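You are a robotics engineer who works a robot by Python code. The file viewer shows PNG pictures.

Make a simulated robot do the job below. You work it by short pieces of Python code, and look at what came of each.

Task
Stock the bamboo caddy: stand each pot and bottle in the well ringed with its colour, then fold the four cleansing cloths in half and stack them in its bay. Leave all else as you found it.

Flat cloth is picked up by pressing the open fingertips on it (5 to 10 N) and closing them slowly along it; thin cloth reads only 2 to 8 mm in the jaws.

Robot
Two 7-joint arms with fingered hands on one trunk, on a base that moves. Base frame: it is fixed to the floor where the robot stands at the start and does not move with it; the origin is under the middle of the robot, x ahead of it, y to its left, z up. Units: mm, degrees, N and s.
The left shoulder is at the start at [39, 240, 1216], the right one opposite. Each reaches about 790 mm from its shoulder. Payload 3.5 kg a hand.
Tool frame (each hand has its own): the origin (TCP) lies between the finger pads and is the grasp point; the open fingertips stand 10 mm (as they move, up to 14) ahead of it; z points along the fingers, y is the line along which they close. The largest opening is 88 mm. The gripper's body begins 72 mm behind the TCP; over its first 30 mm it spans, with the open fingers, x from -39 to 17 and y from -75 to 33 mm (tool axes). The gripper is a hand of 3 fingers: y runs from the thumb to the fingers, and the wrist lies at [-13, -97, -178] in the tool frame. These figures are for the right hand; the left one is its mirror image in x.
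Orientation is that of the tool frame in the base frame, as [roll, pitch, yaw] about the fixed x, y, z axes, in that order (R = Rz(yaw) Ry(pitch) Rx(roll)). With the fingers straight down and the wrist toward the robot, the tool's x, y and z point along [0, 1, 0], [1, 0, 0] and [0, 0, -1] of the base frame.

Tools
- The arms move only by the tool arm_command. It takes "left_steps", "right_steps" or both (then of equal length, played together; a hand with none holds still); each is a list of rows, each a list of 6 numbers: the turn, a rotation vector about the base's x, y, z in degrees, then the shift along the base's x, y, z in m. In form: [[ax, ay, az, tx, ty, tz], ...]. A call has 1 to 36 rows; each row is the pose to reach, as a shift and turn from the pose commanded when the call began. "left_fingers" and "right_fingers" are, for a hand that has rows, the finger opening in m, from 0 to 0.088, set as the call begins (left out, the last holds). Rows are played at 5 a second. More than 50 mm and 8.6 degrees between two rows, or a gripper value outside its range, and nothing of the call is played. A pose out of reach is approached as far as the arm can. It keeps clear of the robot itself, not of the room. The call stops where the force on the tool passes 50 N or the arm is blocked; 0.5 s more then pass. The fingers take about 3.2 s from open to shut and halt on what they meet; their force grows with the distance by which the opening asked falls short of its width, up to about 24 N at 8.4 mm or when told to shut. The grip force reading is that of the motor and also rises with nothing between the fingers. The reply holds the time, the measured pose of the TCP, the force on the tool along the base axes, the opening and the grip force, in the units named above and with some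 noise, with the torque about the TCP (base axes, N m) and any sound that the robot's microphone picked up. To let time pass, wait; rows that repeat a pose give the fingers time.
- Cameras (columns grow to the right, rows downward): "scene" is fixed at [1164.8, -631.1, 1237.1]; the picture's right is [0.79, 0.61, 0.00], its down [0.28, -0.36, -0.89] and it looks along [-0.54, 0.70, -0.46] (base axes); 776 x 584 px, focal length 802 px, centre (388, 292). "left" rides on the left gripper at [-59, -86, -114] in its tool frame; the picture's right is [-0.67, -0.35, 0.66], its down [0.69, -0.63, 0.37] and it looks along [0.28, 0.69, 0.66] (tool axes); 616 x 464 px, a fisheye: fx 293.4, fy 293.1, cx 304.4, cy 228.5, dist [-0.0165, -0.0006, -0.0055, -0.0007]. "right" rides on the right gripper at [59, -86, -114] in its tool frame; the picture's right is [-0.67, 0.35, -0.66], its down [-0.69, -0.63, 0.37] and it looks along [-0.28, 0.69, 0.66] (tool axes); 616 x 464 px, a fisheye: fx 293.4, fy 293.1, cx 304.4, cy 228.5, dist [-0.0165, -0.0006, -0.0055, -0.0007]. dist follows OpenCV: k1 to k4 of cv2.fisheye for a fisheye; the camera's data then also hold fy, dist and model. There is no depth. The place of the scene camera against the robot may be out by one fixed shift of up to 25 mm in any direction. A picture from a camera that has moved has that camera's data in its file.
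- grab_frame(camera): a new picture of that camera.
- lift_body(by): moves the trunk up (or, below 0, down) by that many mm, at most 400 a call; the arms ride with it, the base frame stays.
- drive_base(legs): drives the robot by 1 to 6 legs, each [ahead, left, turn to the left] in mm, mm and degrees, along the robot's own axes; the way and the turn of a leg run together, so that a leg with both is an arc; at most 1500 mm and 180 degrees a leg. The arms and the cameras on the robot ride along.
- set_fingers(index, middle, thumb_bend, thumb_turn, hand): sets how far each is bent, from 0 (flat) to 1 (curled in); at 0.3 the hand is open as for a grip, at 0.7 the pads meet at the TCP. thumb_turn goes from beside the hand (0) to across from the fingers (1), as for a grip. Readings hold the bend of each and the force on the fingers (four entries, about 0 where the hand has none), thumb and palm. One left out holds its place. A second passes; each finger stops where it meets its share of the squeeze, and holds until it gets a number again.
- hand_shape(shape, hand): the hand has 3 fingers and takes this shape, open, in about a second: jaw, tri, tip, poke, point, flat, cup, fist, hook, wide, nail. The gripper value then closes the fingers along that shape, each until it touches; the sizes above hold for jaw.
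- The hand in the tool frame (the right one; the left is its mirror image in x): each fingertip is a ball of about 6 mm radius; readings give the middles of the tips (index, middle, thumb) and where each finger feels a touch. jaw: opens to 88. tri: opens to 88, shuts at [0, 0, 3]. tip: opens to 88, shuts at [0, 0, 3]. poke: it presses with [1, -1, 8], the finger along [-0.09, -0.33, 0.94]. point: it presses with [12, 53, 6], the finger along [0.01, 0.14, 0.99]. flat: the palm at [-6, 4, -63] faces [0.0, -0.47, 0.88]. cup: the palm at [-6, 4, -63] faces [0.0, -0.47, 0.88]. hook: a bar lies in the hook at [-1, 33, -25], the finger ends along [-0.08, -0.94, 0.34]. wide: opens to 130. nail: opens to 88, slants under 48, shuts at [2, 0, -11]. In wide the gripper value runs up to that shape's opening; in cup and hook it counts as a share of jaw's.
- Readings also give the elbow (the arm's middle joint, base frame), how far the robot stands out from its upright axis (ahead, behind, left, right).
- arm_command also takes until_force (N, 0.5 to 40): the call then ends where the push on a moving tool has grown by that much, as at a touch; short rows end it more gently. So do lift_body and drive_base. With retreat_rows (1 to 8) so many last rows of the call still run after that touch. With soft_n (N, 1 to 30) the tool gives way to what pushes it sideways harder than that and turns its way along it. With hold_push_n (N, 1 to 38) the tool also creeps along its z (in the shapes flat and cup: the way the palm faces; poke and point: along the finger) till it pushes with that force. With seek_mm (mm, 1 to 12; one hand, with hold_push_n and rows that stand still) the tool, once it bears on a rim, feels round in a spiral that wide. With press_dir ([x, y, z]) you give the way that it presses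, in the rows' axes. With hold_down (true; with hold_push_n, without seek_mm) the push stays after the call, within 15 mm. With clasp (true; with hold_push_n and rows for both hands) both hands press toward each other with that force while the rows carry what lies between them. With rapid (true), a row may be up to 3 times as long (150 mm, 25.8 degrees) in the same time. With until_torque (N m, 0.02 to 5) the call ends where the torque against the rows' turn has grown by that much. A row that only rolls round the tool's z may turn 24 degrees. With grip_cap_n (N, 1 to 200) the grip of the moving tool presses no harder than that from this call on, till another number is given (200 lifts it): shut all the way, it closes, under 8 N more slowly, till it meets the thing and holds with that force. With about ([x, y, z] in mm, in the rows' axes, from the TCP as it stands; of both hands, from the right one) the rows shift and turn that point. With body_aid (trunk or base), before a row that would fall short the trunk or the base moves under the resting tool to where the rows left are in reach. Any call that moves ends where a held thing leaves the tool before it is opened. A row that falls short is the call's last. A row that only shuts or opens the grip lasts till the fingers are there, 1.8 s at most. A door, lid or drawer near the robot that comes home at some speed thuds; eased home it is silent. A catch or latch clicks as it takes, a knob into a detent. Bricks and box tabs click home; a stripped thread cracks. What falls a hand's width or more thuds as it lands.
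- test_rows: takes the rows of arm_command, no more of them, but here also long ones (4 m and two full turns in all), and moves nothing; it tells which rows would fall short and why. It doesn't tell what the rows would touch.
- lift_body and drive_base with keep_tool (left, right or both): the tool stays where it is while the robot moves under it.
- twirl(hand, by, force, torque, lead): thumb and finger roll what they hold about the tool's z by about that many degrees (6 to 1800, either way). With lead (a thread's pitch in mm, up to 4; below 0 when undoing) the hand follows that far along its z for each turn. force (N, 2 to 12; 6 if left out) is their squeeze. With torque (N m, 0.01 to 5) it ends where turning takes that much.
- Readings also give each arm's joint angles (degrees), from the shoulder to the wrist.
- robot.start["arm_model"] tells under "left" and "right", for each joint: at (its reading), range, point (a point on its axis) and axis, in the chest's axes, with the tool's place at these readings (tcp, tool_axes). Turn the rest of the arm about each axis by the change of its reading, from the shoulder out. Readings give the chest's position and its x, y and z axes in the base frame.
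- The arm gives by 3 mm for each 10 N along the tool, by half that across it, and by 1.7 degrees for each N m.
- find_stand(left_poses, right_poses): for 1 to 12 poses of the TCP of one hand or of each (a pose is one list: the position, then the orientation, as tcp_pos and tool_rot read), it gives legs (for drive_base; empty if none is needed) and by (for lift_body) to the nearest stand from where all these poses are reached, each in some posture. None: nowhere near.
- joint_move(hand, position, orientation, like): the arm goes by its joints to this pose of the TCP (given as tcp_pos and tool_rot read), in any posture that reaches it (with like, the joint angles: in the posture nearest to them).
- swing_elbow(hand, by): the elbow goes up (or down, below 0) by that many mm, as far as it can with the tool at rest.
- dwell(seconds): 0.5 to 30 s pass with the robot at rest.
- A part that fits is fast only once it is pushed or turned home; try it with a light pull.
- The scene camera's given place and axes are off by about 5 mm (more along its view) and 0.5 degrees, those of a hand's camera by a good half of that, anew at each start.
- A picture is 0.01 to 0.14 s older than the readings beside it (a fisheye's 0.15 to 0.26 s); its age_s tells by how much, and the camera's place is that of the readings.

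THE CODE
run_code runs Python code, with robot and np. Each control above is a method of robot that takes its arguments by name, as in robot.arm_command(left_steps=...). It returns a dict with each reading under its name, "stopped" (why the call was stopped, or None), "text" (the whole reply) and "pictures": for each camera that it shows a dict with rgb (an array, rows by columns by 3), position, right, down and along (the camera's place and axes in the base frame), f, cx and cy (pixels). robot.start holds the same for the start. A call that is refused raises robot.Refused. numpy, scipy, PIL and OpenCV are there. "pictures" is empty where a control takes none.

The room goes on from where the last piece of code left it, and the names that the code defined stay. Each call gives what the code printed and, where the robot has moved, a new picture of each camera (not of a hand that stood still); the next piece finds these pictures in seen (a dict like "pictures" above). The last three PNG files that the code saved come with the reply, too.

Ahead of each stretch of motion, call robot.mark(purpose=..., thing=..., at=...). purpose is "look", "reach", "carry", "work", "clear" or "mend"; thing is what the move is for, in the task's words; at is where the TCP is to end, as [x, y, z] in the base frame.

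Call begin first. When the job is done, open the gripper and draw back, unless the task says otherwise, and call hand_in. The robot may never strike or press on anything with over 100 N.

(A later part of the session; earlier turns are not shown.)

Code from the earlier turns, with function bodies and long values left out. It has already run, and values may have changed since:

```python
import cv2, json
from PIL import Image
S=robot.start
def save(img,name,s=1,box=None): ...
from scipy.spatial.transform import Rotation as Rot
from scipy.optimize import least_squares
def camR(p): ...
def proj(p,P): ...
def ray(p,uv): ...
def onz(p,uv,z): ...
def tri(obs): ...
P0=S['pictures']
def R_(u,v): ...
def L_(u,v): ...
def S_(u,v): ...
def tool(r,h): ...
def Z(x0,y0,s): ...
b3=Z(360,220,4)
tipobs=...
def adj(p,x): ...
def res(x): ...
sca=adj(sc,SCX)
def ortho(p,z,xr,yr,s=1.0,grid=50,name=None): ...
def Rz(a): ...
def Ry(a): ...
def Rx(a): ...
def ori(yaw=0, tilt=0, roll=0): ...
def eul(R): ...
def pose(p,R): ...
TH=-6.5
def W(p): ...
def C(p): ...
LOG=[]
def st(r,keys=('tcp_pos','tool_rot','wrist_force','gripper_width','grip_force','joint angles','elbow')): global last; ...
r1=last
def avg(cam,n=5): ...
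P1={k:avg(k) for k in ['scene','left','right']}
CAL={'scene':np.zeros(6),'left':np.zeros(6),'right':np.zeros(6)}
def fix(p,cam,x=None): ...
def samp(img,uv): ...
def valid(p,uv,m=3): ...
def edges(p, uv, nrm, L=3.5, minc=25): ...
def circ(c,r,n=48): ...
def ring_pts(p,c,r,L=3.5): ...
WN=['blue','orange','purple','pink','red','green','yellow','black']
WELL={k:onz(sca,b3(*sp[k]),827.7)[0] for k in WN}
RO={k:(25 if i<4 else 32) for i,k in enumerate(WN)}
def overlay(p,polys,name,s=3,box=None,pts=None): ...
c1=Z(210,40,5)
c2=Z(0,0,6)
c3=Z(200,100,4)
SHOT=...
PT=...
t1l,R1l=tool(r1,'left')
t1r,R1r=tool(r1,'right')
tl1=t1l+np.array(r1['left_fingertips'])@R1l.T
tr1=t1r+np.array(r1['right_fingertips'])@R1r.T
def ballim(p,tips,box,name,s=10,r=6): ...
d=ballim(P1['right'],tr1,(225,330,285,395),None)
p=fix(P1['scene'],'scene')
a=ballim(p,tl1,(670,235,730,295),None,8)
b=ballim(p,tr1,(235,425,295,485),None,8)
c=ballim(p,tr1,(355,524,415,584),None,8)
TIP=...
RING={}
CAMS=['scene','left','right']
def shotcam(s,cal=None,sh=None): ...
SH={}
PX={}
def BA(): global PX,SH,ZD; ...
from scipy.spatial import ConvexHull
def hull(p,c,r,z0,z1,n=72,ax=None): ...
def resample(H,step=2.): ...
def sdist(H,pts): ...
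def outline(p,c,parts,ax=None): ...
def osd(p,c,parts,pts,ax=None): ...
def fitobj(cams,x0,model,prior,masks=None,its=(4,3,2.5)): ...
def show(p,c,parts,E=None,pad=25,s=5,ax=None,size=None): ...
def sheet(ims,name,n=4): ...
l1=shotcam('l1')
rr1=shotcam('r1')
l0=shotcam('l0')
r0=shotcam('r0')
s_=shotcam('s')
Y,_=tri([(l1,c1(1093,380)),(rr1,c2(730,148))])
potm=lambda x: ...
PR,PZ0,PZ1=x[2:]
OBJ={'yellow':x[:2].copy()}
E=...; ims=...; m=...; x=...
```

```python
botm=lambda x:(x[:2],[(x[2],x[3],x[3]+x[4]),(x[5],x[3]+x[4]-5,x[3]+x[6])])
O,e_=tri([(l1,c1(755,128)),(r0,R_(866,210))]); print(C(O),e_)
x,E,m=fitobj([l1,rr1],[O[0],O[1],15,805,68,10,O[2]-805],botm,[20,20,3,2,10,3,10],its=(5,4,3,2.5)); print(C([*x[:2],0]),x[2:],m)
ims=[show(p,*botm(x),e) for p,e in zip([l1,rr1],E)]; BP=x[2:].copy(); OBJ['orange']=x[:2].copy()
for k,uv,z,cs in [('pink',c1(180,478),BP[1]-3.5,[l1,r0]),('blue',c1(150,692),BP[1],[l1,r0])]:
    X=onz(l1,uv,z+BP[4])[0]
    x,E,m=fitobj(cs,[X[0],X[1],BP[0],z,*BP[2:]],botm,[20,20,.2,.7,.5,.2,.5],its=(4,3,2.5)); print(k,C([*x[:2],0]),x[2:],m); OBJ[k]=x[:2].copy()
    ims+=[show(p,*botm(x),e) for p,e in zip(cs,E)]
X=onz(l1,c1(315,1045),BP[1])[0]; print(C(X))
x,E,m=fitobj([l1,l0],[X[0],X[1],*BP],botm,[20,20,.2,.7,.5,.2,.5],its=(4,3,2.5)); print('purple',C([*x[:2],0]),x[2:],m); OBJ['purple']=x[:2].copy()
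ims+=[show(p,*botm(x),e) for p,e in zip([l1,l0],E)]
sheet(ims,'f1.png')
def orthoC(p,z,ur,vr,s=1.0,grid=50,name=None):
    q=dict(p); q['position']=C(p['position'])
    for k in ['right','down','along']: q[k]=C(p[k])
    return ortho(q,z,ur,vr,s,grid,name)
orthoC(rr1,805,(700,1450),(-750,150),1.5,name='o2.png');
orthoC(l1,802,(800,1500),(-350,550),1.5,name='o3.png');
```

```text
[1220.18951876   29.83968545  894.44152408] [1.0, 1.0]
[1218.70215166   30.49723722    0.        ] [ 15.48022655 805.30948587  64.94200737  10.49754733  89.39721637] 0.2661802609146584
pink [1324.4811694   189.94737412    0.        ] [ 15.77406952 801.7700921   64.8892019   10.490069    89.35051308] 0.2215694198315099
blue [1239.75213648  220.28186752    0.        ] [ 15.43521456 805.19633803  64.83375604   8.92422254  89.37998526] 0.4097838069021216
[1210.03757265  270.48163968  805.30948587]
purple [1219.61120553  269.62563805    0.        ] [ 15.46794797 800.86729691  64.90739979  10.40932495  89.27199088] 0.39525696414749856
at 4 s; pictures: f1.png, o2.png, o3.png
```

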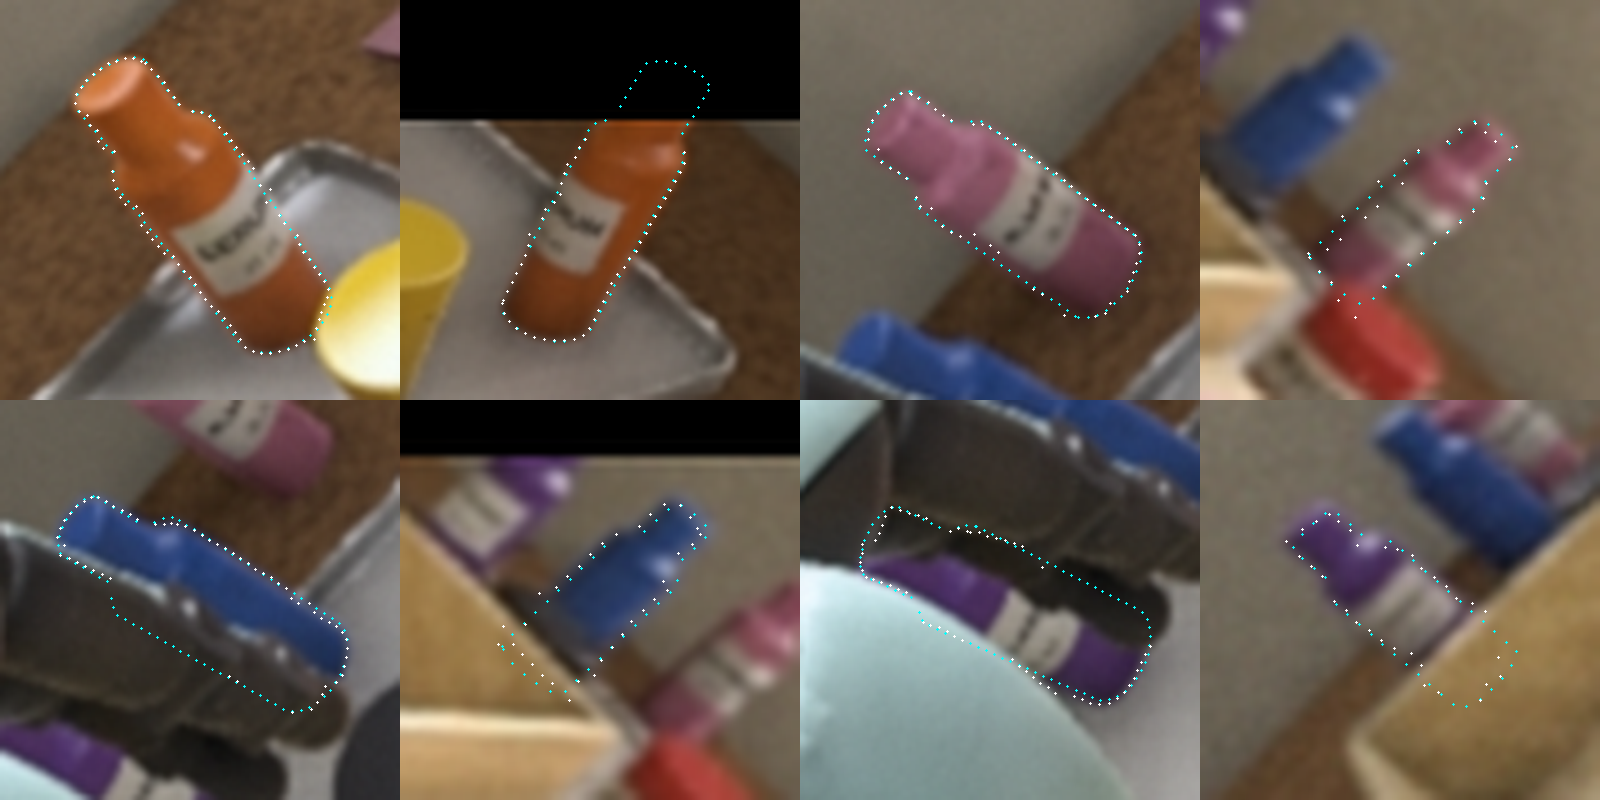

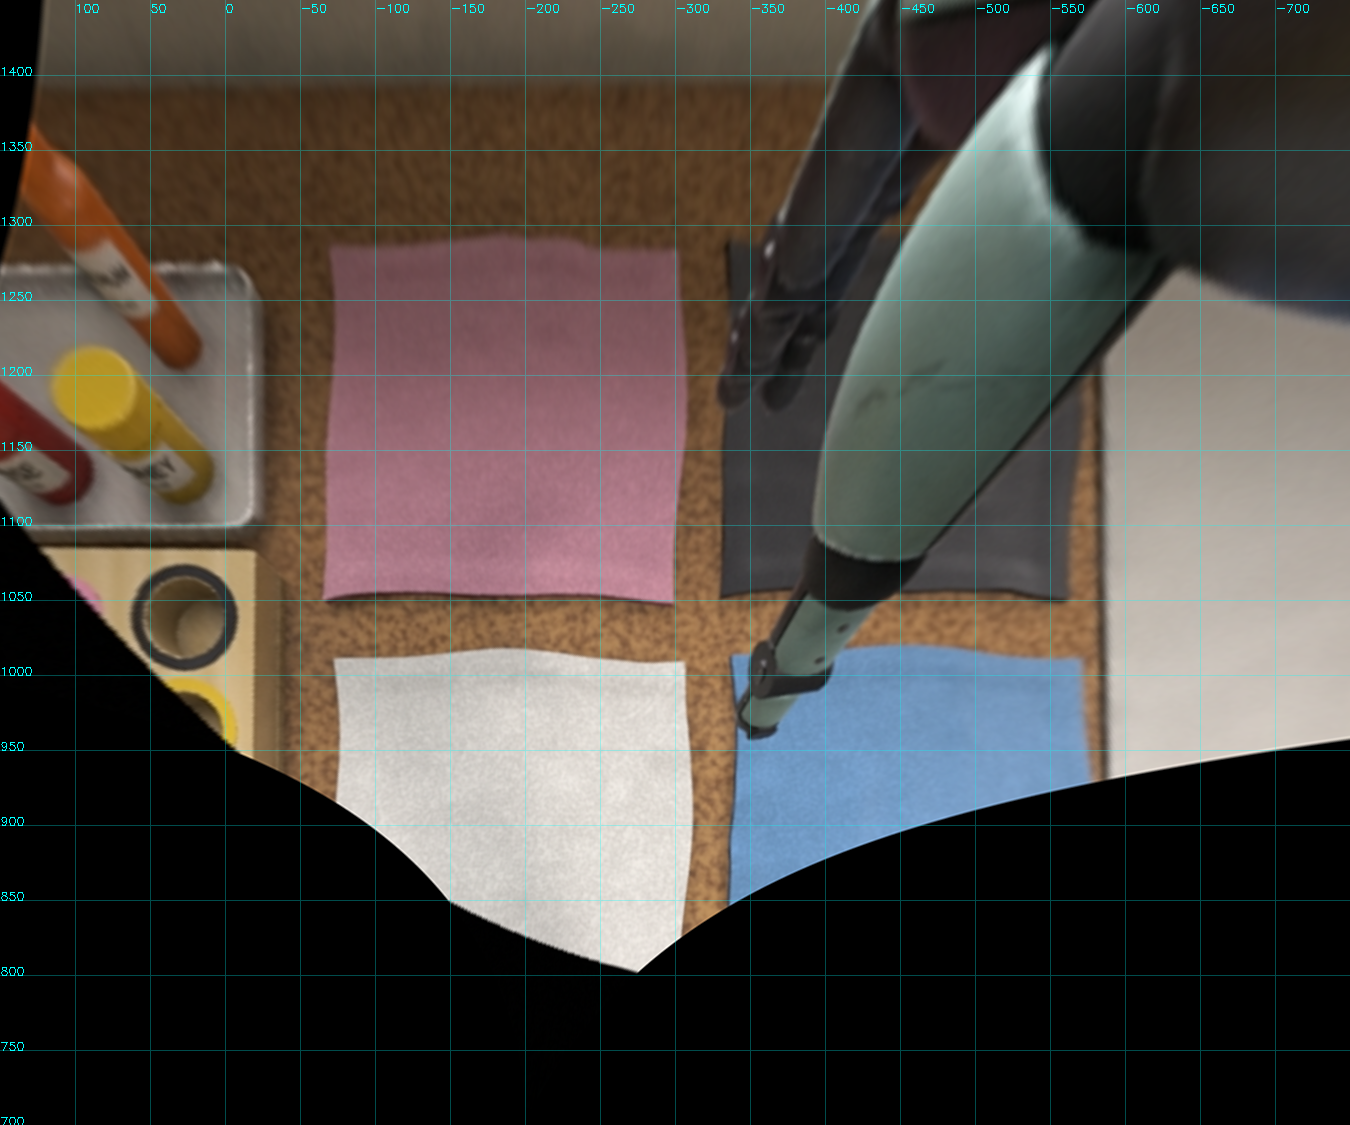

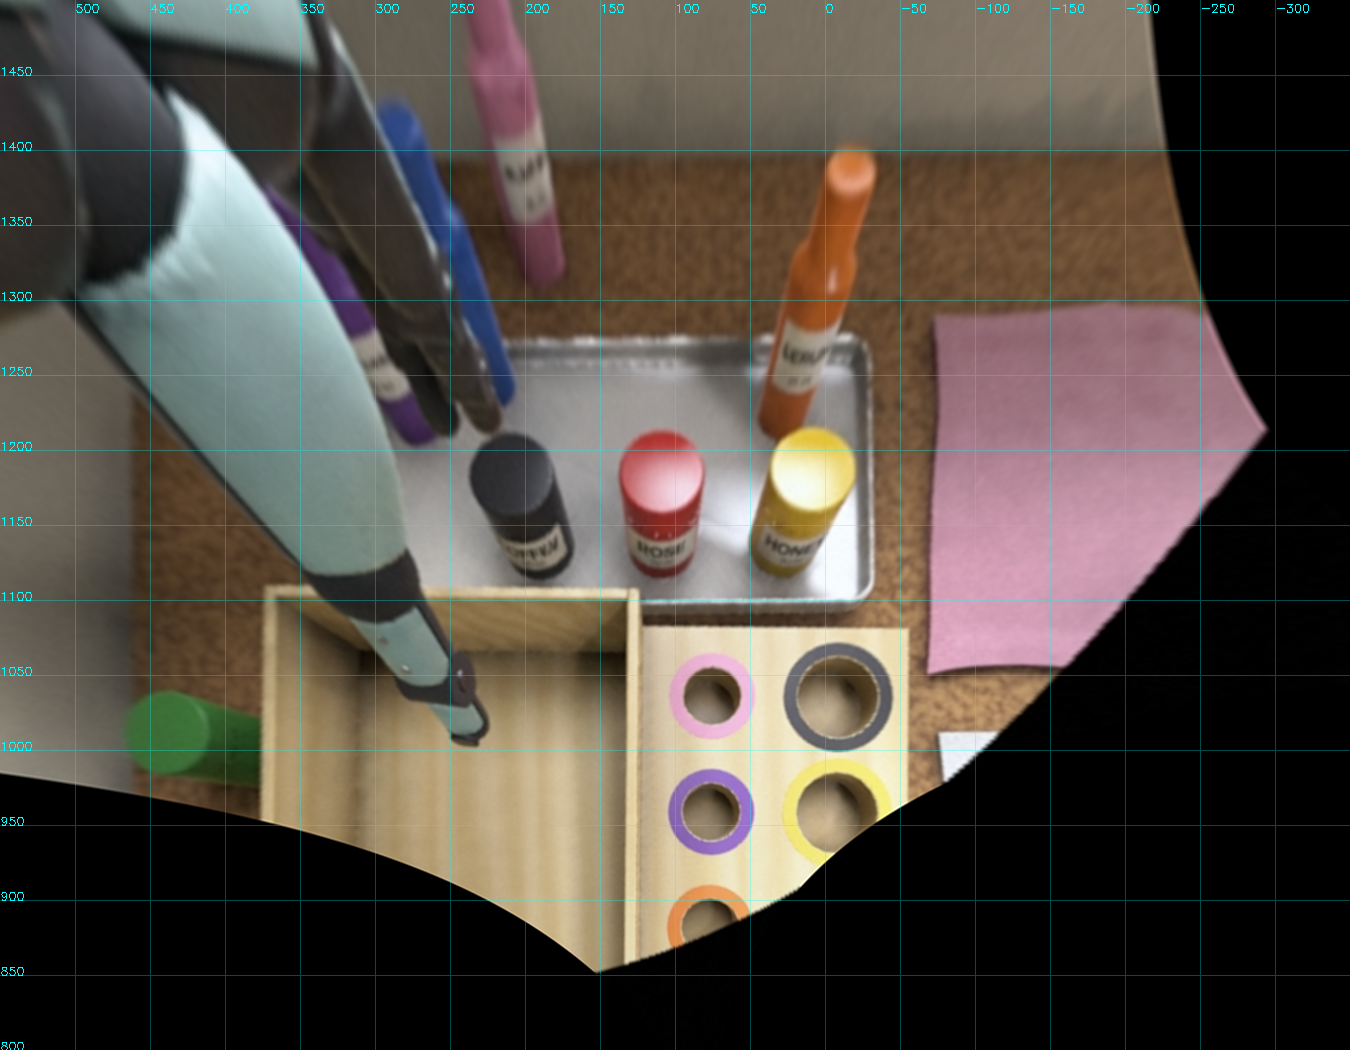

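```python
from scipy.interpolate import PchipInterpolator
from scipy.spatial.transform import Slerp
AM=S['arm_model']
def fk(h,q):
    m=AM[h]; R=np.eye(3); t=np.zeros(3); pts=[]
    for i in range(7):
        p=np.array(m['point'][i]); a=np.array(m['axis'][i]); a=a/np.linalg.norm(a)
        pts.append(R@p+t)
        Ri=Rot.from_rotvec(a*np.radians(q[i]-m['at'][i])).as_matrix(); t=t+R@(p-Ri@p); R=R@Ri
    return R@np.array(m['tcp'])+t,R@np.array(m['tool_axes']).T,np.array(pts)
def chest(r): return np.array(r['chest position']),np.array(r['chest axes']).T
def ik(h,p,R,ch,q0,w=.02):
    cp,cR_=ch; pl=cR_.T@(p-cp); Rl=cR_.T@R; rg=np.array(AM[h]['range']); q0=np.clip(q0,rg[:,0]+1,rg[:,1]-1)
    def f(q):
        t,Rr,_=fk(h,q); return np.r_[t-pl,np.degrees(Rot.from_matrix(Rr@Rl.T).as_rotvec())*3,(q-q0)*w]
    o=least_squares(f,q0,bounds=(rg[:,0],rg[:,1])); t,Rr,pts=fk(h,o.x)
    return o.x,float(np.linalg.norm(o.fun[:6])),pts@cR_.T+cp
def O_(yaw=0,tilt=0,roll=0): return ori(yaw+TH,tilt,roll)
def sample_path(ways,vmax=40,wmax=7.0,n=None,cut=25):
    # ways: list of (pos,R) incl. start; corners rounded; eased at both ends
    Ps=np.array([w[0] for w in ways],float); Rs=Rot.from_matrix([w[1] for w in ways])
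    seg=np.maximum(np.linalg.norm(np.diff(Ps,axis=0),axis=1)/vmax,np.degrees((Rs[1:]*Rs[:-1].inv()).magnitude())/wmax)+1e-6
    return Ps,Rs,seg
def plan(paths,vmax=42,wmax=7.2,round_=0.55,slow_end=1.0):
    # paths: {hand:[(pos,R),...]} with equal counts; returns {hand:[(pos,R) per row]}
    D={h:sample_path(w,vmax,wmax) for h,w in paths.items()}
    seg=np.max([d[2] for d in D.values()],0); s=np.r_[0,np.cumsum(seg)]; T=s[-1]
    a=min(1.5,np.sqrt(T)*1.1); b=a*slow_end; n=max(1,int(np.ceil(T+(a+b)/2-.3)))
    tt=np.linspace(0,n,400); v=np.minimum(1,np.minimum((tt+.05)/a,(n-tt+.05)/b)); cs=np.r_[0,np.cumsum((v[1:]+v[:-1])/2)]; cs*=T/cs[-1]
    si=np.interp(np.arange(1,n+1),tt,cs); out={}
    for h,(Ps,Rs,_) in D.items():
        sl=Slerp(s,Rs); rows=[]
        for x in si:
            w=min(round_,x,T-x); xs=np.clip(x+np.linspace(-w,w,9),0,T)
            rows.append((np.array([np.interp(xs,s,Ps[:,k]).mean() for k in range(3)]),sl(xs).mean().as_matrix()))
        out[h]=rows
    return out
def torows(h,poses,start=None):
    p0,R0=start or tool(last,h)
    return [np.r_[np.degrees(Rot.from_matrix(R@R0.T).as_rotvec()),(p-p0)/1000].round(5).tolist() for p,R in poses]
def go(left=None,right=None,lf=None,rf=None,test=False,vmax=42,wmax=7.2,pre=0,post=0,slow_end=1.0,round_=.55,quiet=False,**kw):
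    paths={h:[tool(last,h)]+[(np.asarray(p,float),R) for p,R in w] for h,w in [('left',left),('right',right)] if w}
    pl=plan(paths,vmax,wmax,round_,slow_end); a={}
    for h in pl:
        rows=torows(h,pl[h]); a[h+'_steps']=[[0.]*6]*pre+rows+[rows[-1]]*post
    if test:
        print(len(rows),'rows:',robot.test_rows(**a)['text']); return pl
    if lf is not None: a['left_fingers']=lf/1000
    if rf is not None: a['right_fingers']=rf/1000
    r=robot.arm_command(**a,**kw); st2(r,list(pl)); return r
def st2(r,hands=('left','right')):
    global last
    last=r; LOG.append({k:v for k,v in r.items() if k!='pictures'})
    extra=[l for l in r['text'].split('\n') if not l.startswith(('left_','right_','t:','trunk travel','robot x','stands out','chest'))]
    print('t',r['t'],'stopped:',r['stopped'],extra,'chest',np.round(C(r['chest position'])).tolist())
    for h in hands:
        print(' ',h,'uv',np.round(C(r[h+'_tcp_pos']),1).tolist(),'rot',r[h+'_tool_rot'],'F',r[h+'_wrist_force'],'w',r[h+'_gripper_width'],'g',r[h+'_grip_force'],'ff',r[h+'_finger forces'],'\n     elbow',np.round(C(r[h+'_elbow'])).tolist(),'q',r[h+'_joint angles'],'tips',r[h+'_fingertips'])
ch=chest(last); q0=np.array(last['left_joint angles'])
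print(np.round(ik('left',*tool(last,'left'),ch,q0)[0],1))
for k in WN:
    z=850 if k in WN[4:] else 865
    for nm,P in [('item',OBJ[k]),('well',WELL[k])]:
        q,e,pts=ik('left',np.r_[P[:2],z],O_(0),ch,q0); print(k,nm,np.round(q),round(e,1),'elbow',np.round(C(pts[3])))
go(left=[(np.r_[WELL['red'][:2],850],O_(0))],test=True);
go(left=[(np.r_[OBJ['green'][:2],846],O_(0))],test=True);
go(left=[(np.r_[OBJ['purple'][:2],865],O_(0))],test=True);
go(left=[(np.r_[OBJ['pink'][:2],862],O_(0))],test=True);
go(left=[(np.r_[OBJ['pink'][:2],862],O_(0,15))],test=True);
```

```text
[  22.4   17.4    2.4  112.6   51.6 -114.    47.8]
blue item [ 68.  22.  -6.  12.  44. -47.   2.] 1.7 elbow [ 870.  188. 1130.]
blue well [ -15.   18.  -26.  143.   24. -103.   59.] 0.0 elbow [490. 224. 934.]
orange item [ 61.   8. -15.  38.  28. -64.  40.] 0.0 elbow [ 847.  123. 1071.]
orange well [  -3.   14.  -20.  133.   30. -106.   57.] 0.0 elbow [558. 206. 919.]
purple item [ 59.  27.  -1.  28.  46. -57.   3.] 0.1 elbow [ 845.  228. 1094.]
purple well [   9.   12.  -16.  121.   33. -104.   54.] 0.0 elbow [621. 197. 922.]
pink item [ 73.  22. -71.  11.  87. -27.  14.] 63.2 elbow [ 874.  165. 1130.]
pink well [  20.   12.  -13.  107.   34. -100.   51.] 0.0 elbow [681. 190. 936.]
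red item [ 36.  15. -10.  77.  33. -82.  40.] 0.0 elbow [763. 193. 982.]
red well [  -8.   14.  -42.  136.   13. -107.   70.] 0.0 elbow [521. 195. 921.]
green item [ 11.  29.  22.  91.  61. -86.   9.] 0.0 elbow [637. 298. 963.]
green well [   1.    9.  -33.  127.   20. -107.   66.] 0.0 elbow [578. 176. 914.]
yellow item [ 40.   8. -16.  73.  27. -83.  49.] 0.0 elbow [777. 152. 988.]
yellow well [  12.    7.  -27.  115.   23. -104.   63.] 0.0 elbow [636. 163. 920.]
black item [ 34.  21.  -3.  76.  40. -79.  31.] 0.0 elbow [754. 229. 986.]
black well [ 23.   6. -22. 101.  25. -98.  59.] 0.0 elbow [693. 154. 937.]
8 rows: every row is in reach
left fingertips at the last pose, as now bent (base frame): [[859.0, -97.0, 850.0], [862.0, -83.0, 849.0], [761.0, -81.0, 851.0]]
7 rows: every row is in reach
left fingertips at the last pose, as now bent (base frame): [[1080.0, 250.0, 846.0], [1083.0, 264.0, 845.0], [983.0, 267.0, 847.0]]
7 rows: every row is in reach
left fingertips at the last pose, as now bent (base frame): [[1288.0, 119.0, 865.0], [1291.0, 133.0, 864.0], [1191.0, 135.0, 866.0]]
9 rows: left hand would fall short: row 7, 8, 9 (row 7: the arm is stretched; short by 26.0 mm and 0.0 degrees; the last pose is in reach with the trunk moved by -250.0 mm; with body_aid the robot looks for a place from which the rows are in reach)
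left fingertips at the last pose, as now bent (base frame): [[1384.0, 28.0, 862.0], [1386.0, 42.0, 861.0], [1286.0, 44.0, 863.0]]
9 rows: left hand would fall short: row 8, 9 (row 8: the arm is stretched; short by 38.0 mm and 2.0 degrees; the last pose is in reach with the trunk moved by -150.0 mm; with body_aid the robot looks for a place from which the rows are in reach)
left fingertips at the last pose, as now bent (base frame): [[1382.0, 28.0, 875.0], [1385.0, 42.0, 874.0], [1288.0, 44.0, 850.0]]
at 4 s; pictures: scene
```

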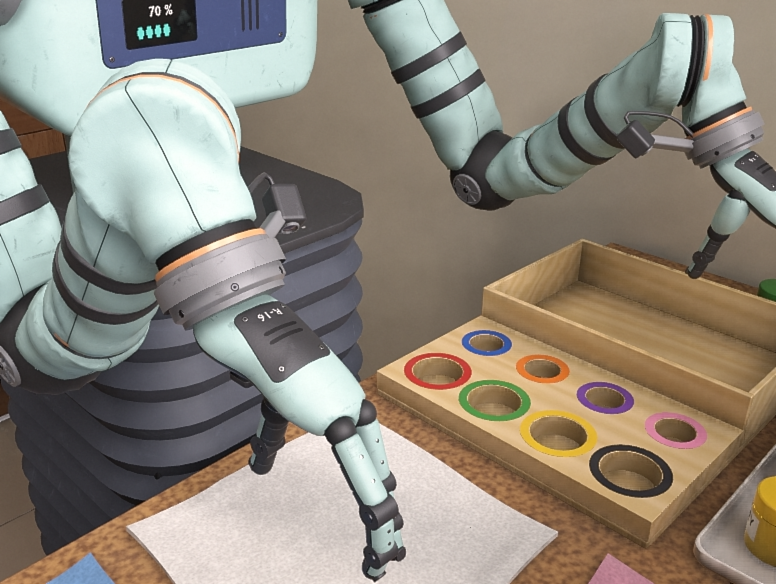

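```python
def mark(p,t,at): robot.mark(purpose=p,thing=t,at=[round(float(v),1) for v in at])
def gp(k,z,R,off=(1,0)): return np.r_[OBJ[k][:2],z]-R@np.array([off[0],off[1],0])
R=O_(0)
mark('reach','black pot',gp('black',849,R))
r=go(left=[(gp('black',915,R)-W([25,0,0]),R),(gp('black',882,R),R)],lf=62)
def look(cam='left',n=3): return fix(avg(cam,n),cam)
p=look(); SHOT['l2']=('left',avg('left',2))
x,E,m=fitobj([p],[*OBJ['black'],22.35,805.3,853.2],potm,[20,20,.1,.5,.5]); print(C([*x[:2],0]),x[2:],m)
sheet([show(p,*potm(x),E[0]),show(p,*potm(np.r_[OBJ['black'],x[2:]]))],'f1.png',2)
```

```text
t 5.6 stopped: None ["left joints allow a turn about the tool's z of: [80.0, -100.0]"] chest [531.0, -97.0, 1217.0]
  left uv [1132.1, 188.2, 883.1] rot [-179.9, -0.1, 83.6] F [-1.7, 0.2, -0.8] w 63.0 g 0.0 ff [0.1, 0.0, 0.0, 0.1, 0.0, 0.0] 
     elbow [757.0, 229.0, 990.0] q [34.8, 20.8, -1.5, 81.1, 42.6, -87.5, 33.8] tips [[-4.6, 37.5, 4.1], [9.0, 36.7, 3.3], [-0.3, -38.6, 3.2]]
[1133.6401739   189.20092368    0.        ] [ 22.3531657  805.24538668 853.87150266] 0.1323288504200626
at 6 s; pictures: scene, left, f1.png
```

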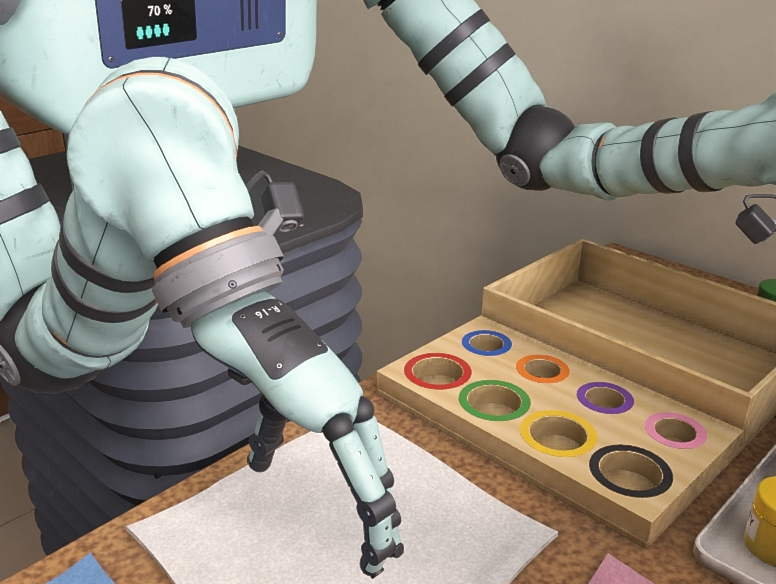

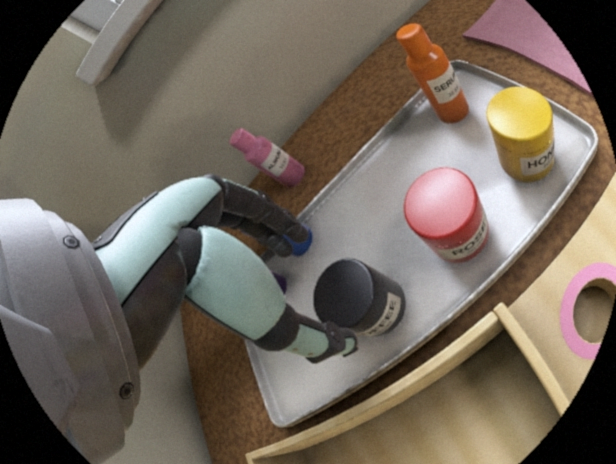

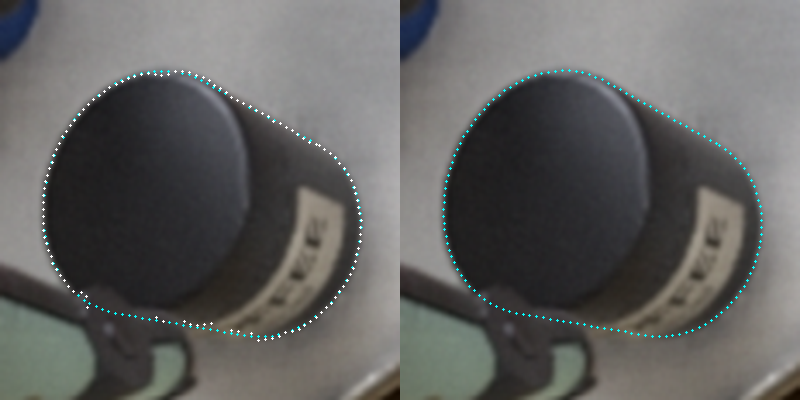

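```python
OBJ['black']=x[:2].copy()
for k in ['red','yellow']:
    x,E,m=fitobj([p],[*OBJ[k],22.35,805.3,853.2],potm,[20,20,.1,.5,.5]); print(k,C([*x[:2],0]),x[2:],m)
for k in ['orange','pink']:
    x,E,m=fitobj([p,l1],[*OBJ[k],BP[0],805.3 if k=='orange' else 801.8,*BP[2:]],botm,[20,20,.3,1,1,.3,1]); print(k,C([*x[:2],0]),x[2:],m); OBJ[k]=x[:2].copy()
def grip(h='left',w=0,cap=12,n=1,**kw):
    r=robot.arm_command(**{h+'_steps':[[0.]*6]*n,h+'_fingers':w/1000},grip_cap_n=cap,**kw); st2(r,[h]); return r
r=go(left=[(gp('black',847,R,(1,-.5)),R)],vmax=25)
r=grip()
p=look(); 
x,E,m=fitobj([p],[*OBJ['black'],22.35,805.3,853.6],potm,[20,20,.1,.5,.5]); print(C([*x[:2],0]),x[2:],m)
sheet([show(p,*potm(x),E[0]),show(p,*potm(np.r_[OBJ['black'],x[2:]]))],'f1.png',2)
```

```text
red [1134.35871792  109.23344565    0.        ] [ 22.71924429 805.42176207 852.73637018] 0.2951612692759151
yellow [1135.35811158   28.8842189     0.        ] [ 22.8054253  805.243767   853.76355842] 0.18670166068545618
orange [1216.61001275   30.90240787    0.        ] [ 15.30672992 807.70684559  64.7315616   10.4070336   89.29399194] 0.3731817181599517
pink [1328.4252872   190.97680477    0.        ] [ 16.31966139 801.75542245  62.08644494  10.52325877  89.28995514] 0.1976377867924485
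t 7.3 stopped: None ["left joints allow a turn about the tool's z of: [70.0, -100.0]"] chest [531.0, -97.0, 1217.0]
  left uv [1134.1, 187.4, 848.8] rot [-180.0, -0.1, 83.6] F [-0.7, 0.0, -1.8] w 63.0 g 0.0 ff [0.1, 0.1, 0.0, 0.0, 0.0, 0.0] 
     elbow [752.0, 227.0, 985.0] q [33.8, 20.3, -3.2, 76.3, 39.5, -79.7, 31.0] tips [[-4.6, 37.5, 4.1], [9.0, 36.7, 3.3], [-0.3, -38.6, 3.2]]
t 9.0 stopped: None ["left joints allow a turn about the tool's z of: [70.0, -100.0]"] chest [531.0, -97.0, 1217.0]
  left uv [1134.0, 187.4, 848.4] rot [-179.9, -0.1, 83.6] F [-1.0, 0.1, -1.6] w 39.0 g 8.5 ff [5.6, 3.4, 0.0, 0.0, 9.3, 0.0] 
     elbow [752.0, 227.0, 985.0] q [33.8, 20.3, -3.2, 76.2, 39.5, -79.7, 31.0] tips [[-5.1, 23.9, 3.0], [9.6, 25.6, 2.8], [0.6, -26.8, 1.4]]
[1133.51155291  189.51034511    0.        ] [ 22.46902435 805.41134738 853.55598691] 0.14038692518881107
at 9 s; pictures: scene, left, f1.png
```

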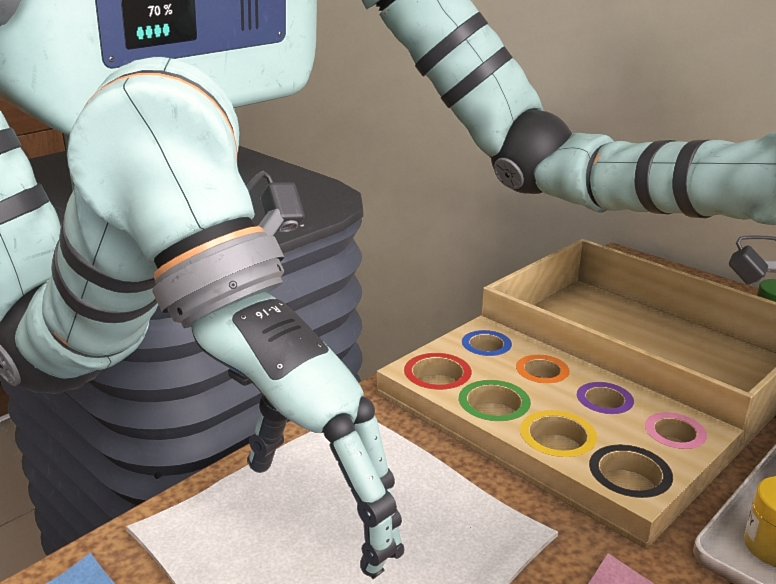

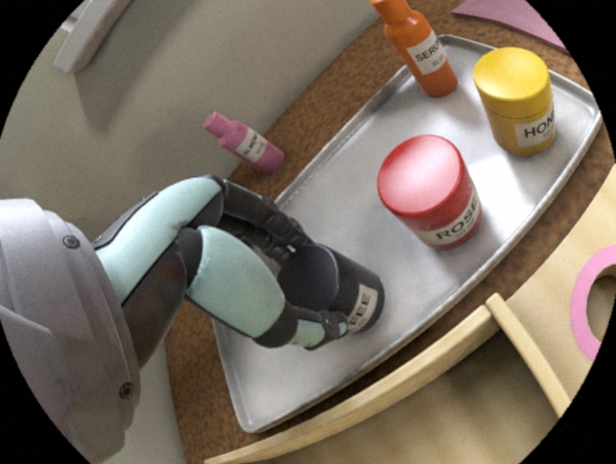

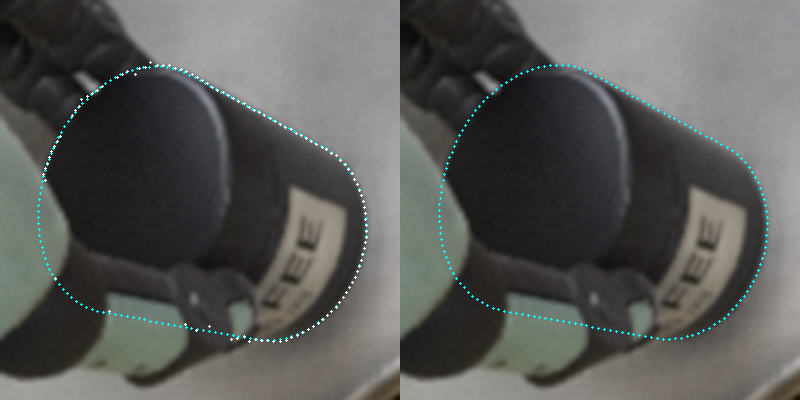

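```python
def inhand(xy,z0,h='left'):
    t,R=tool(last,h); return R.T@(np.r_[xy[:2],z0]-t)
HB=inhand(x[:2],805.3); print(HB)
def over(k,zb,R): return np.r_[WELL[k][:2],zb]-R@HB
t,_=tool(last,'left'); R=O_(0)
mark('carry','black pot',over('black',806,R))
r=go(left=[(t+[0,0,75],R),(over('black',876,R),R),(over('black',836,R),R)],post=1)
def check(k,pot=True,cams=('left','scene'),wells=None,name='f1.png'):
    # held thing's base and the well, both measured in the same pictures
    t,R=tool(last,'left'); B=t+R@HB; ps=[look(c) for c in cams]; ims=[]; out={}
    Hh=48.3 if pot else None
    def model(x):
        if pot: return (x[:2]-x[3:5]/100*-0,[(22.35,x[2],x[2]+Hh)],x[3:5]/100)
        return (x[:2],[(BP[0],x[2],x[2]+BP[2]),(BP[3],x[2]+BP[2]-5,x[2]+BP[4])],x[3:5]/100)
    return t,R,B,ps
t,R,B,ps=check('black')
def wellfit(p,k):
    c=WELL[k].copy()
    for L in (3.5,2.5):
        uv=ring_pts(p,c,RO[k],L); X=onz(p,uv,c[2])[:,:2]
        o=least_squares(lambda y:np.r_[np.linalg.norm(X-y,axis=1)-RO[k],(y-WELL[k][:2])/10],c[:2],loss='cauchy',f_scale=.25); c[:2]=o.x
    return c,int((abs(o.fun)<.4).sum())
ims=[]
for p in ps:
    x,E,m=fitobj([p],[*B[:2],22.35,B[2],B[2]+48.3],potm,[20,20,.1,.3,.3]); print('pot',np.round(C([*x[:2],0])-C([*B[:2],0]),2),x[2:],m,B[2])
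    ims+=[show(p,*potm(x),E[0],pad=60)]
    for k in ['black','yellow','pink']:
        c,n=wellfit(p,k); print(k,np.round(C(c-WELL[k]),2),n)
print('base-well',np.round(C(B-WELL['black']),2))
sheet(ims,'f1.png',2)
```

```text
[ 2.06150669 -0.38747512 43.10440558]
t 11.4 stopped: None ["left joints allow a turn about the tool's z of: [290.0, -40.0]"] chest [531.0, -97.0, 1217.0]
  left uv [1025.4, 2.2, 878.8] rot [179.7, 0.2, 83.6] F [-1.2, -0.4, -0.8] w 36.9 g 12.1 ff [6.9, 4.3, 0.0, 0.0, 11.1, 0.1] 
     elbow [719.0, 186.0, 954.0] q [27.7, 13.2, -27.9, 104.7, 34.7, -105.6, 70.5] tips [[-5.1, 23.9, 3.0], [7.8, 23.9, 4.6], [0.4, -26.6, 2.8]]
pot [-0.1  -0.23  0.  ] [ 22.03947936 834.27256944 883.99593539] 0.24402458518412506 835.687223093315
black [-1.01  0.02  0.  ] 30
yellow [-0.58  0.07  0.  ] 46
pink [-0.91 -0.76  0.  ] 17
pot [0.53 0.05 0.  ] [ 22.79501352 835.73720269 883.57032276] 0.24252614328327116 835.687223093315
black [-0.08  0.15  0.  ] 37
yellow [-0.12  0.06  0.  ] 46
pink [0.12 0.12 0.  ] 18
base-well [-0.1  -0.36  7.15]
at 11 s; pictures: scene, left, f1.png
```

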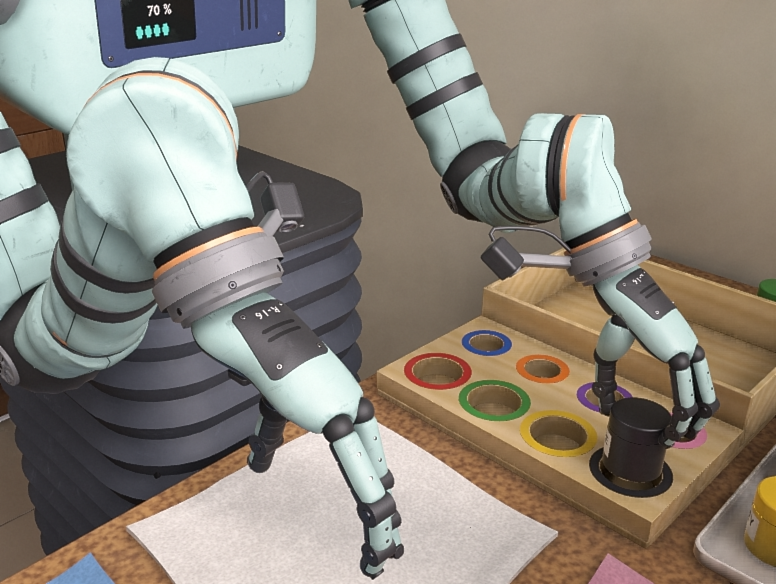

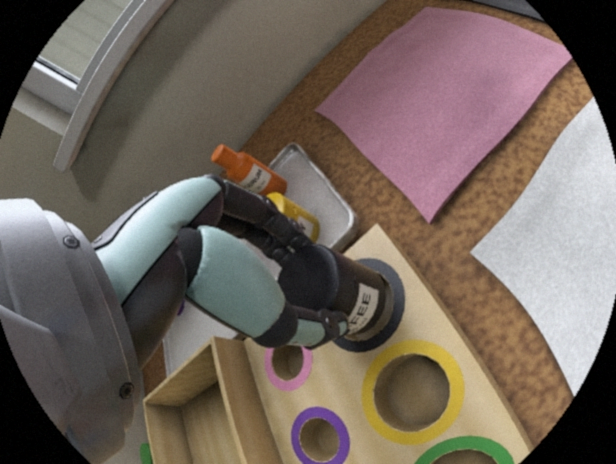

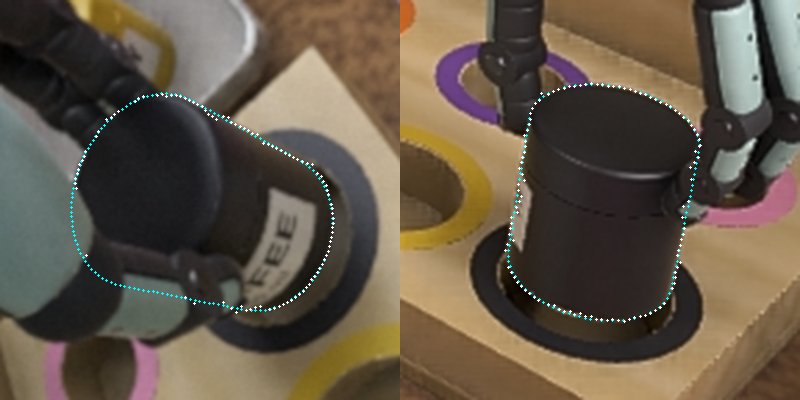

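```python
def lower(dxy,zb=803.5,f=5,R=None):
    t,Rt=tool(last,'left'); R=Rt if R is None else R; B=t+Rt@HB
    a=np.r_[B[:2]+dxy[:2],B[2]-3]-R@HB; b=np.r_[a[:2],0]+[0,0,zb-(R@HB)[2]]
    n=max(2,int(round((a[2]-b[2])/5))); poses=[(a+(b-a)*i/n,R) for i in range(n+1)]
    r=robot.arm_command(left_steps=torows('left',poses),until_force=f); st2(r,['left'])
    t,Rt=tool(last,'left'); print('base now',np.round(C(t+Rt@HB),1)); return r
r=lower(W([-.6,.4,0]))
```

```text
t 13.5 stopped: stopped in row 7 (left hand): the force on the tool changed by as much as was asked; the commanded pose now lies on the row's line, as far along as the tool got ["left joints allow a turn about the tool's z of: [290.0, -40.0]", "stopped in row 7 (left hand): the force on the tool changed by as much as was asked; the commanded pose now lies on the row's line, as far along as the tool got"] chest [531.0, -98.0, 1217.0]
  left uv [1025.3, 2.5, 852.5] rot [179.8, 0.2, 83.6] F [-1.3, -0.1, 0.3] w 37.8 g 12.4 ff [7.0, 5.1, 0.0, 0.0, 11.8, 0.0] 
     elbow [713.0, 191.0, 951.0] q [26.5, 14.2, -29.9, 101.6, 31.5, -99.3, 69.5] tips [[-5.1, 23.9, 3.0], [8.4, 23.9, 3.7], [0.2, -27.7, 2.3]]
base now [1025.1    4.4  809.4]
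at 14 s; pictures: scene, left
```

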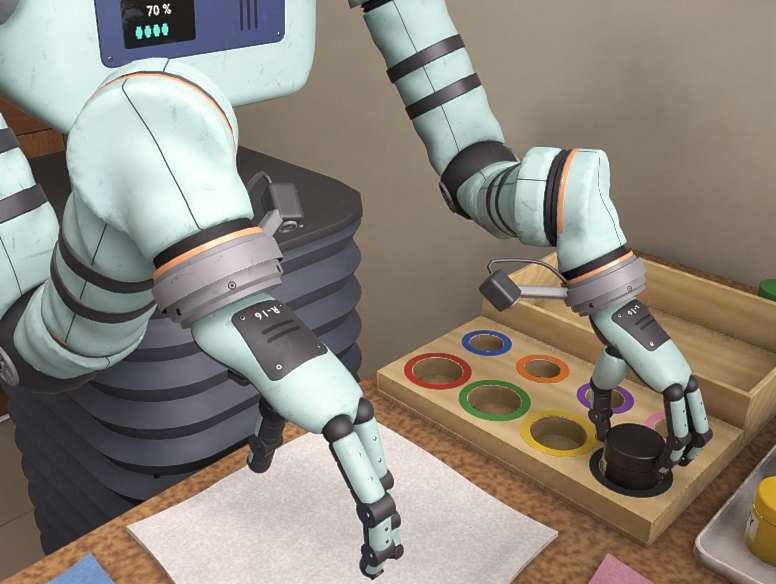

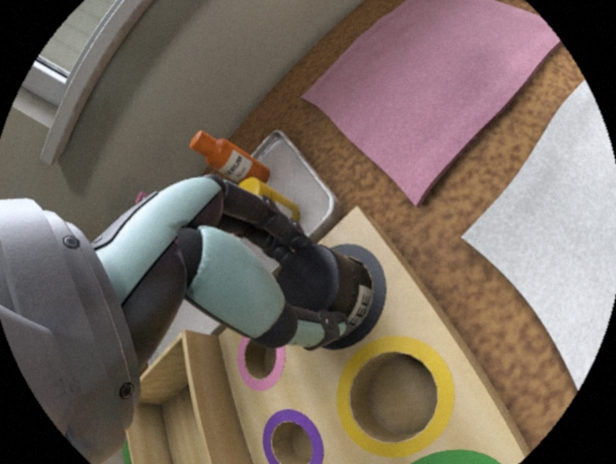

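```python
def release(k,w=60,up=32,nxt=None,nxtname=None,R=None,zc=None,zn=None,via=None):
    t,Rt=tool(last,'left'); mark('clear',k,t+[0,0,up])
    r=robot.arm_command(left_steps=[[0.]*6],left_fingers=w/1000); st2(r,['left'])
def approach(k,name,z,zc,R,lf=62,zg=848,via=[],**kw):
    t,Rt=tool(last,'left'); mark('reach',name,gp(k,zg,R)); g=gp(k,z,R,(1.6,-.5))
    return go(left=[(np.r_[t[:2],zc],Rt)]+via+[(np.r_[g[:2],max(zc,z+3)],R),(g,R)],lf=lf,post=1,**kw)
def refine(k,pot,z0,extra=[]):
    p=look()
    if pot: md=potm; x,E,m=fitobj([p]+extra,[*OBJ[k],22.35,z0,z0+48.3],potm,[20,20,.1,.3,.3])
    else: md=botm; x,E,m=fitobj([p]+extra,[*OBJ[k],BP[0],z0,*BP[2:]],botm,[20,20,.1,.3,.5,.2,.3])
    print(k,'at',np.round(C([*x[:2],0]),2),'moved',np.round(C([*(x[:2]-OBJ[k]),0]),2),np.round(x[2:],1),round(m,2))
    OBJ[k]=x[:2].copy(); return show(p,*md(x),E[0],pad=50)
release('black pot')
r=approach('yellow','yellow pot',882,895,O_(0))
a=refine('yellow',True,805.3)
p=look('scene'); x,E,m=fitobj([p],[*WELL['black'][:2],22.35,830,857],lambda x:(x[:2],[(x[2],x[3],x[4])]),[1,1,.2,.1,5]); print(C([*x[:2],0]),x[2:])
sheet([a,show(p,*potm(x),E[0],pad=50)],'f1.png',2)
```

```text
t 14.9 stopped: None ["left joints allow a turn about the tool's z of: [290.0, -40.0]"] chest [531.0, -97.0, 1217.0]
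  left uv [1024.9, 2.7, 851.9] rot [179.7, 0.2, 83.6] F [-1.3, 0.2, -0.8] w 60.0 g 0.0 ff [0.0, 0.1, 0.0, 0.1, 0.1, 0.0] 
     elbow [712.0, 191.0, 951.0] q [26.3, 14.2, -30.0, 101.7, 31.4, -99.1, 69.5] tips [[-4.8, 35.4, 3.0], [8.7, 35.4, 3.0], [-0.8, -37.3, 2.3]]
t 16.7 stopped: None ["left joints allow a turn about the tool's z of: [90.0, -80.0]"] chest [531.0, -97.0, 1217.0]
  left uv [1137.0, 28.2, 882.0] rot [179.8, -0.1, 83.1] F [-1.8, 0.2, -0.5] w 62.1 g 0.0 ff [0.0, 0.0, 0.0, 0.0, 0.0, 0.0] 
     elbow [792.0, 183.0, 1008.0] q [43.8, 15.6, -24.5, 77.7, 37.2, -88.1, 58.5] tips [[-4.3, 36.8, 3.6], [8.7, 35.4, 3.0], [0.5, -38.0, 2.8]]
yellow at [1135.12   29.08    0.  ] moved [-0.82 -0.44  0.  ] [ 22.4 805.3 854.2] 0.24
[1026.77901328    1.48108359    0.        ] [ 22.72274772 829.99820319 860.24500185]
at 17 s; pictures: scene, left, f1.png
```

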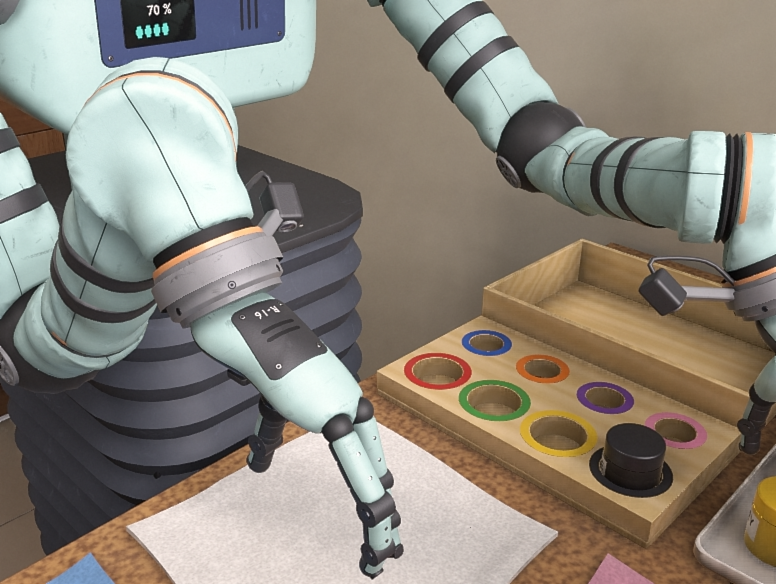

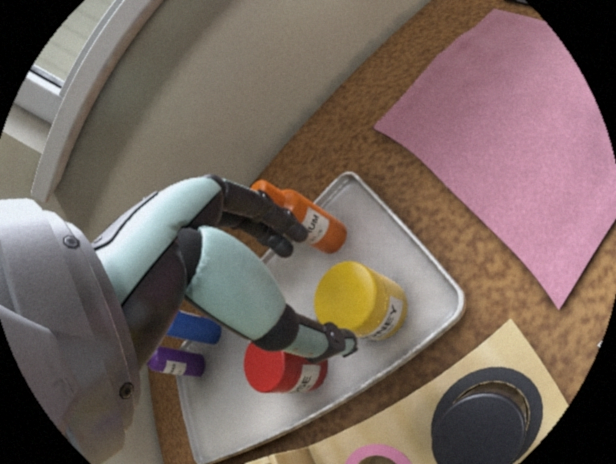

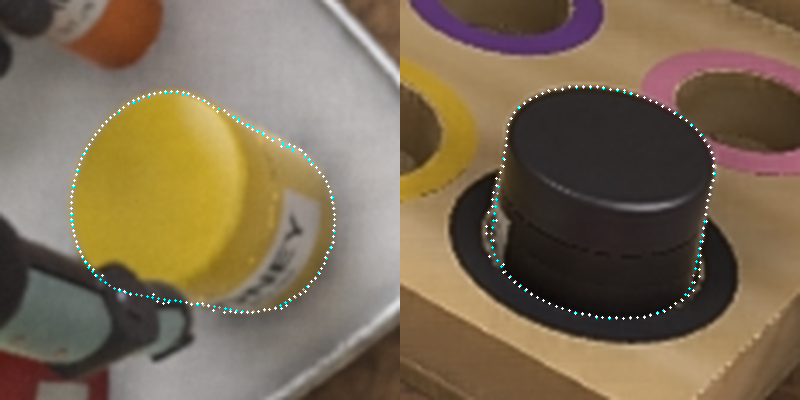

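```python
def pick(k,pot,z0,zg,R,cap=12):
    global HB
    go(left=[(gp(k,zg,R,(1.8,-.6)),R)],vmax=25,quiet=True); grip(cap=cap)
    a=refine(k,pot,z0); HB=inhand(OBJ[k],z0); print('HB',np.round(HB,2)); return a
def carry(k,name,R,zb=876,via=[],zw=835.5):
    t,Rt=tool(last,'left'); B=t+Rt@HB; mark('carry',name,over(k,808.5,R))
    return go(left=[(t+[0,0,zb-B[2]+3],Rt)]+via+[(over(k,zb,R),R),(over(k,zw,R),R)],post=1)
def align(k,pot,others):
    t,R=tool(last,'left'); B=t+R@HB; ims=[]; ds=[]
    for cam in ['left','scene']:
        p=look(cam)
        if pot: md=potm; x,E,m=fitobj([p],[*B[:2],22.35,B[2],B[2]+48.3],potm,[20,20,.1,.2,.2])
        else:
            md=lambda x:(x[:2],[(x[2],x[3],x[3]+x[4]),(x[5],x[3]+x[4]-5,x[3]+x[6])],x[7:9]/100)
            x,E,m=fitobj([p],[*B[:2],BP[0],B[2],*BP[2:],0,0],md,[20,20,.1,.2,.5,.2,.3,2,2])
        ims.append(show(p,*md(x)[:2],E[0],pad=60,ax=None if pot else md(x)[2]))
        base=x[:2].copy() if pot else x[:2]-x[7:9]/100*x[4]
        offs=[]
        for w in [k]+others:
            try:
                c,n=wellfit(p,w)
                if n>=22: offs.append((c-WELL[w])[:2])
            except Exception as e: pass
        off=np.mean(offs,0) if offs else np.zeros(2)
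        d=WELL[k][:2]+off-base; ds.append(d)
        print(cam,'thing-model',np.round(C([*(base-B[:2]),0]),2),'wells',np.round(C([*off,0]),2),len(offs),'move by',np.round(C([*d,0]),2),np.round(x[2:],1),round(m,2))
    return ims,ds
a=pick('yellow',True,805.3,846.5,O_(0))
assert 30<last['left_gripper_width']<46
carry('yellow','yellow pot',O_(-25))
ims,ds=align('yellow',True,['green','purple','orange'])
sheet([a]+ims,'f1.png',3)
```

```text
t 17.8 stopped: None ["left joints allow a turn about the tool's z of: [80.0, -70.0]"] chest [531.0, -97.0, 1217.0]
  left uv [1135.3, 26.7, 846.0] rot [-179.8, 0.3, 83.6] F [-0.7, -0.7, -0.5] w 62.1 g 0.1 ff [0.1, 0.0, 0.1, 0.0, 0.0, 0.0] 
     elbow [787.0, 179.0, 1002.0] q [42.4, 14.8, -26.4, 73.2, 33.7, -81.2, 57.5] tips [[-4.3, 36.8, 3.6], [8.7, 35.4, 3.0], [0.5, -38.0, 2.8]]
t 19.7 stopped: None ["left joints allow a turn about the tool's z of: [80.0, -70.0]"] chest [531.0, -97.0, 1217.0]
  left uv [1135.4, 26.7, 846.0] rot [-179.8, 0.3, 83.6] F [-0.5, -0.4, -0.4] w 38.7 g 8.7 ff [4.8, 3.6, 0.0, 0.0, 8.2, 0.0] 
     elbow [787.0, 179.0, 1002.0] q [42.4, 14.8, -26.4, 73.2, 33.7, -81.2, 57.5] tips [[-4.6, 23.8, 3.5], [9.6, 24.7, 3.5], [-0.6, -28.4, 1.7]]
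yellow at [1135.42   29.95    0.  ] moved [0.3  0.87 0.  ] [ 22.7 805.3 853.7] 0.29
HB [ 3.46  0.19 40.68]
t 22.0 stopped: None ["left joints allow a turn about the tool's z of: [280.0, -60.0]"] chest [531.0, -97.0, 1217.0]
  left uv [954.9, 2.1, 876.6] rot [-179.9, -0.1, 58.8] F [-1.2, -0.1, -1.0] w 37.5 g 11.6 ff [7.1, 4.5, 0.0, 0.0, 11.1, 0.0] 
     elbow [676.0, 235.0, 947.0] q [19.1, 21.8, -29.4, 118.8, 47.2, -99.3, 49.5] tips [[-4.6, 23.8, 3.5], [9.0, 24.2, 4.5], [-0.6, -28.4, 1.7]]
left thing-model [-1.56 -0.27  0.  ] wells [-0.34 -0.46  0.  ] 4 move by [ 0.95 -0.55  0.  ] [ 22.4 835.9 884.9] 0.18
scene thing-model [-0.62  0.15  0.  ] wells [-0.06 -0.07  0.  ] 4 move by [ 0.29 -0.58  0.  ] [ 22.8 835.9 884.2] 0.27
at 22 s; pictures: scene, left, f1.png
```

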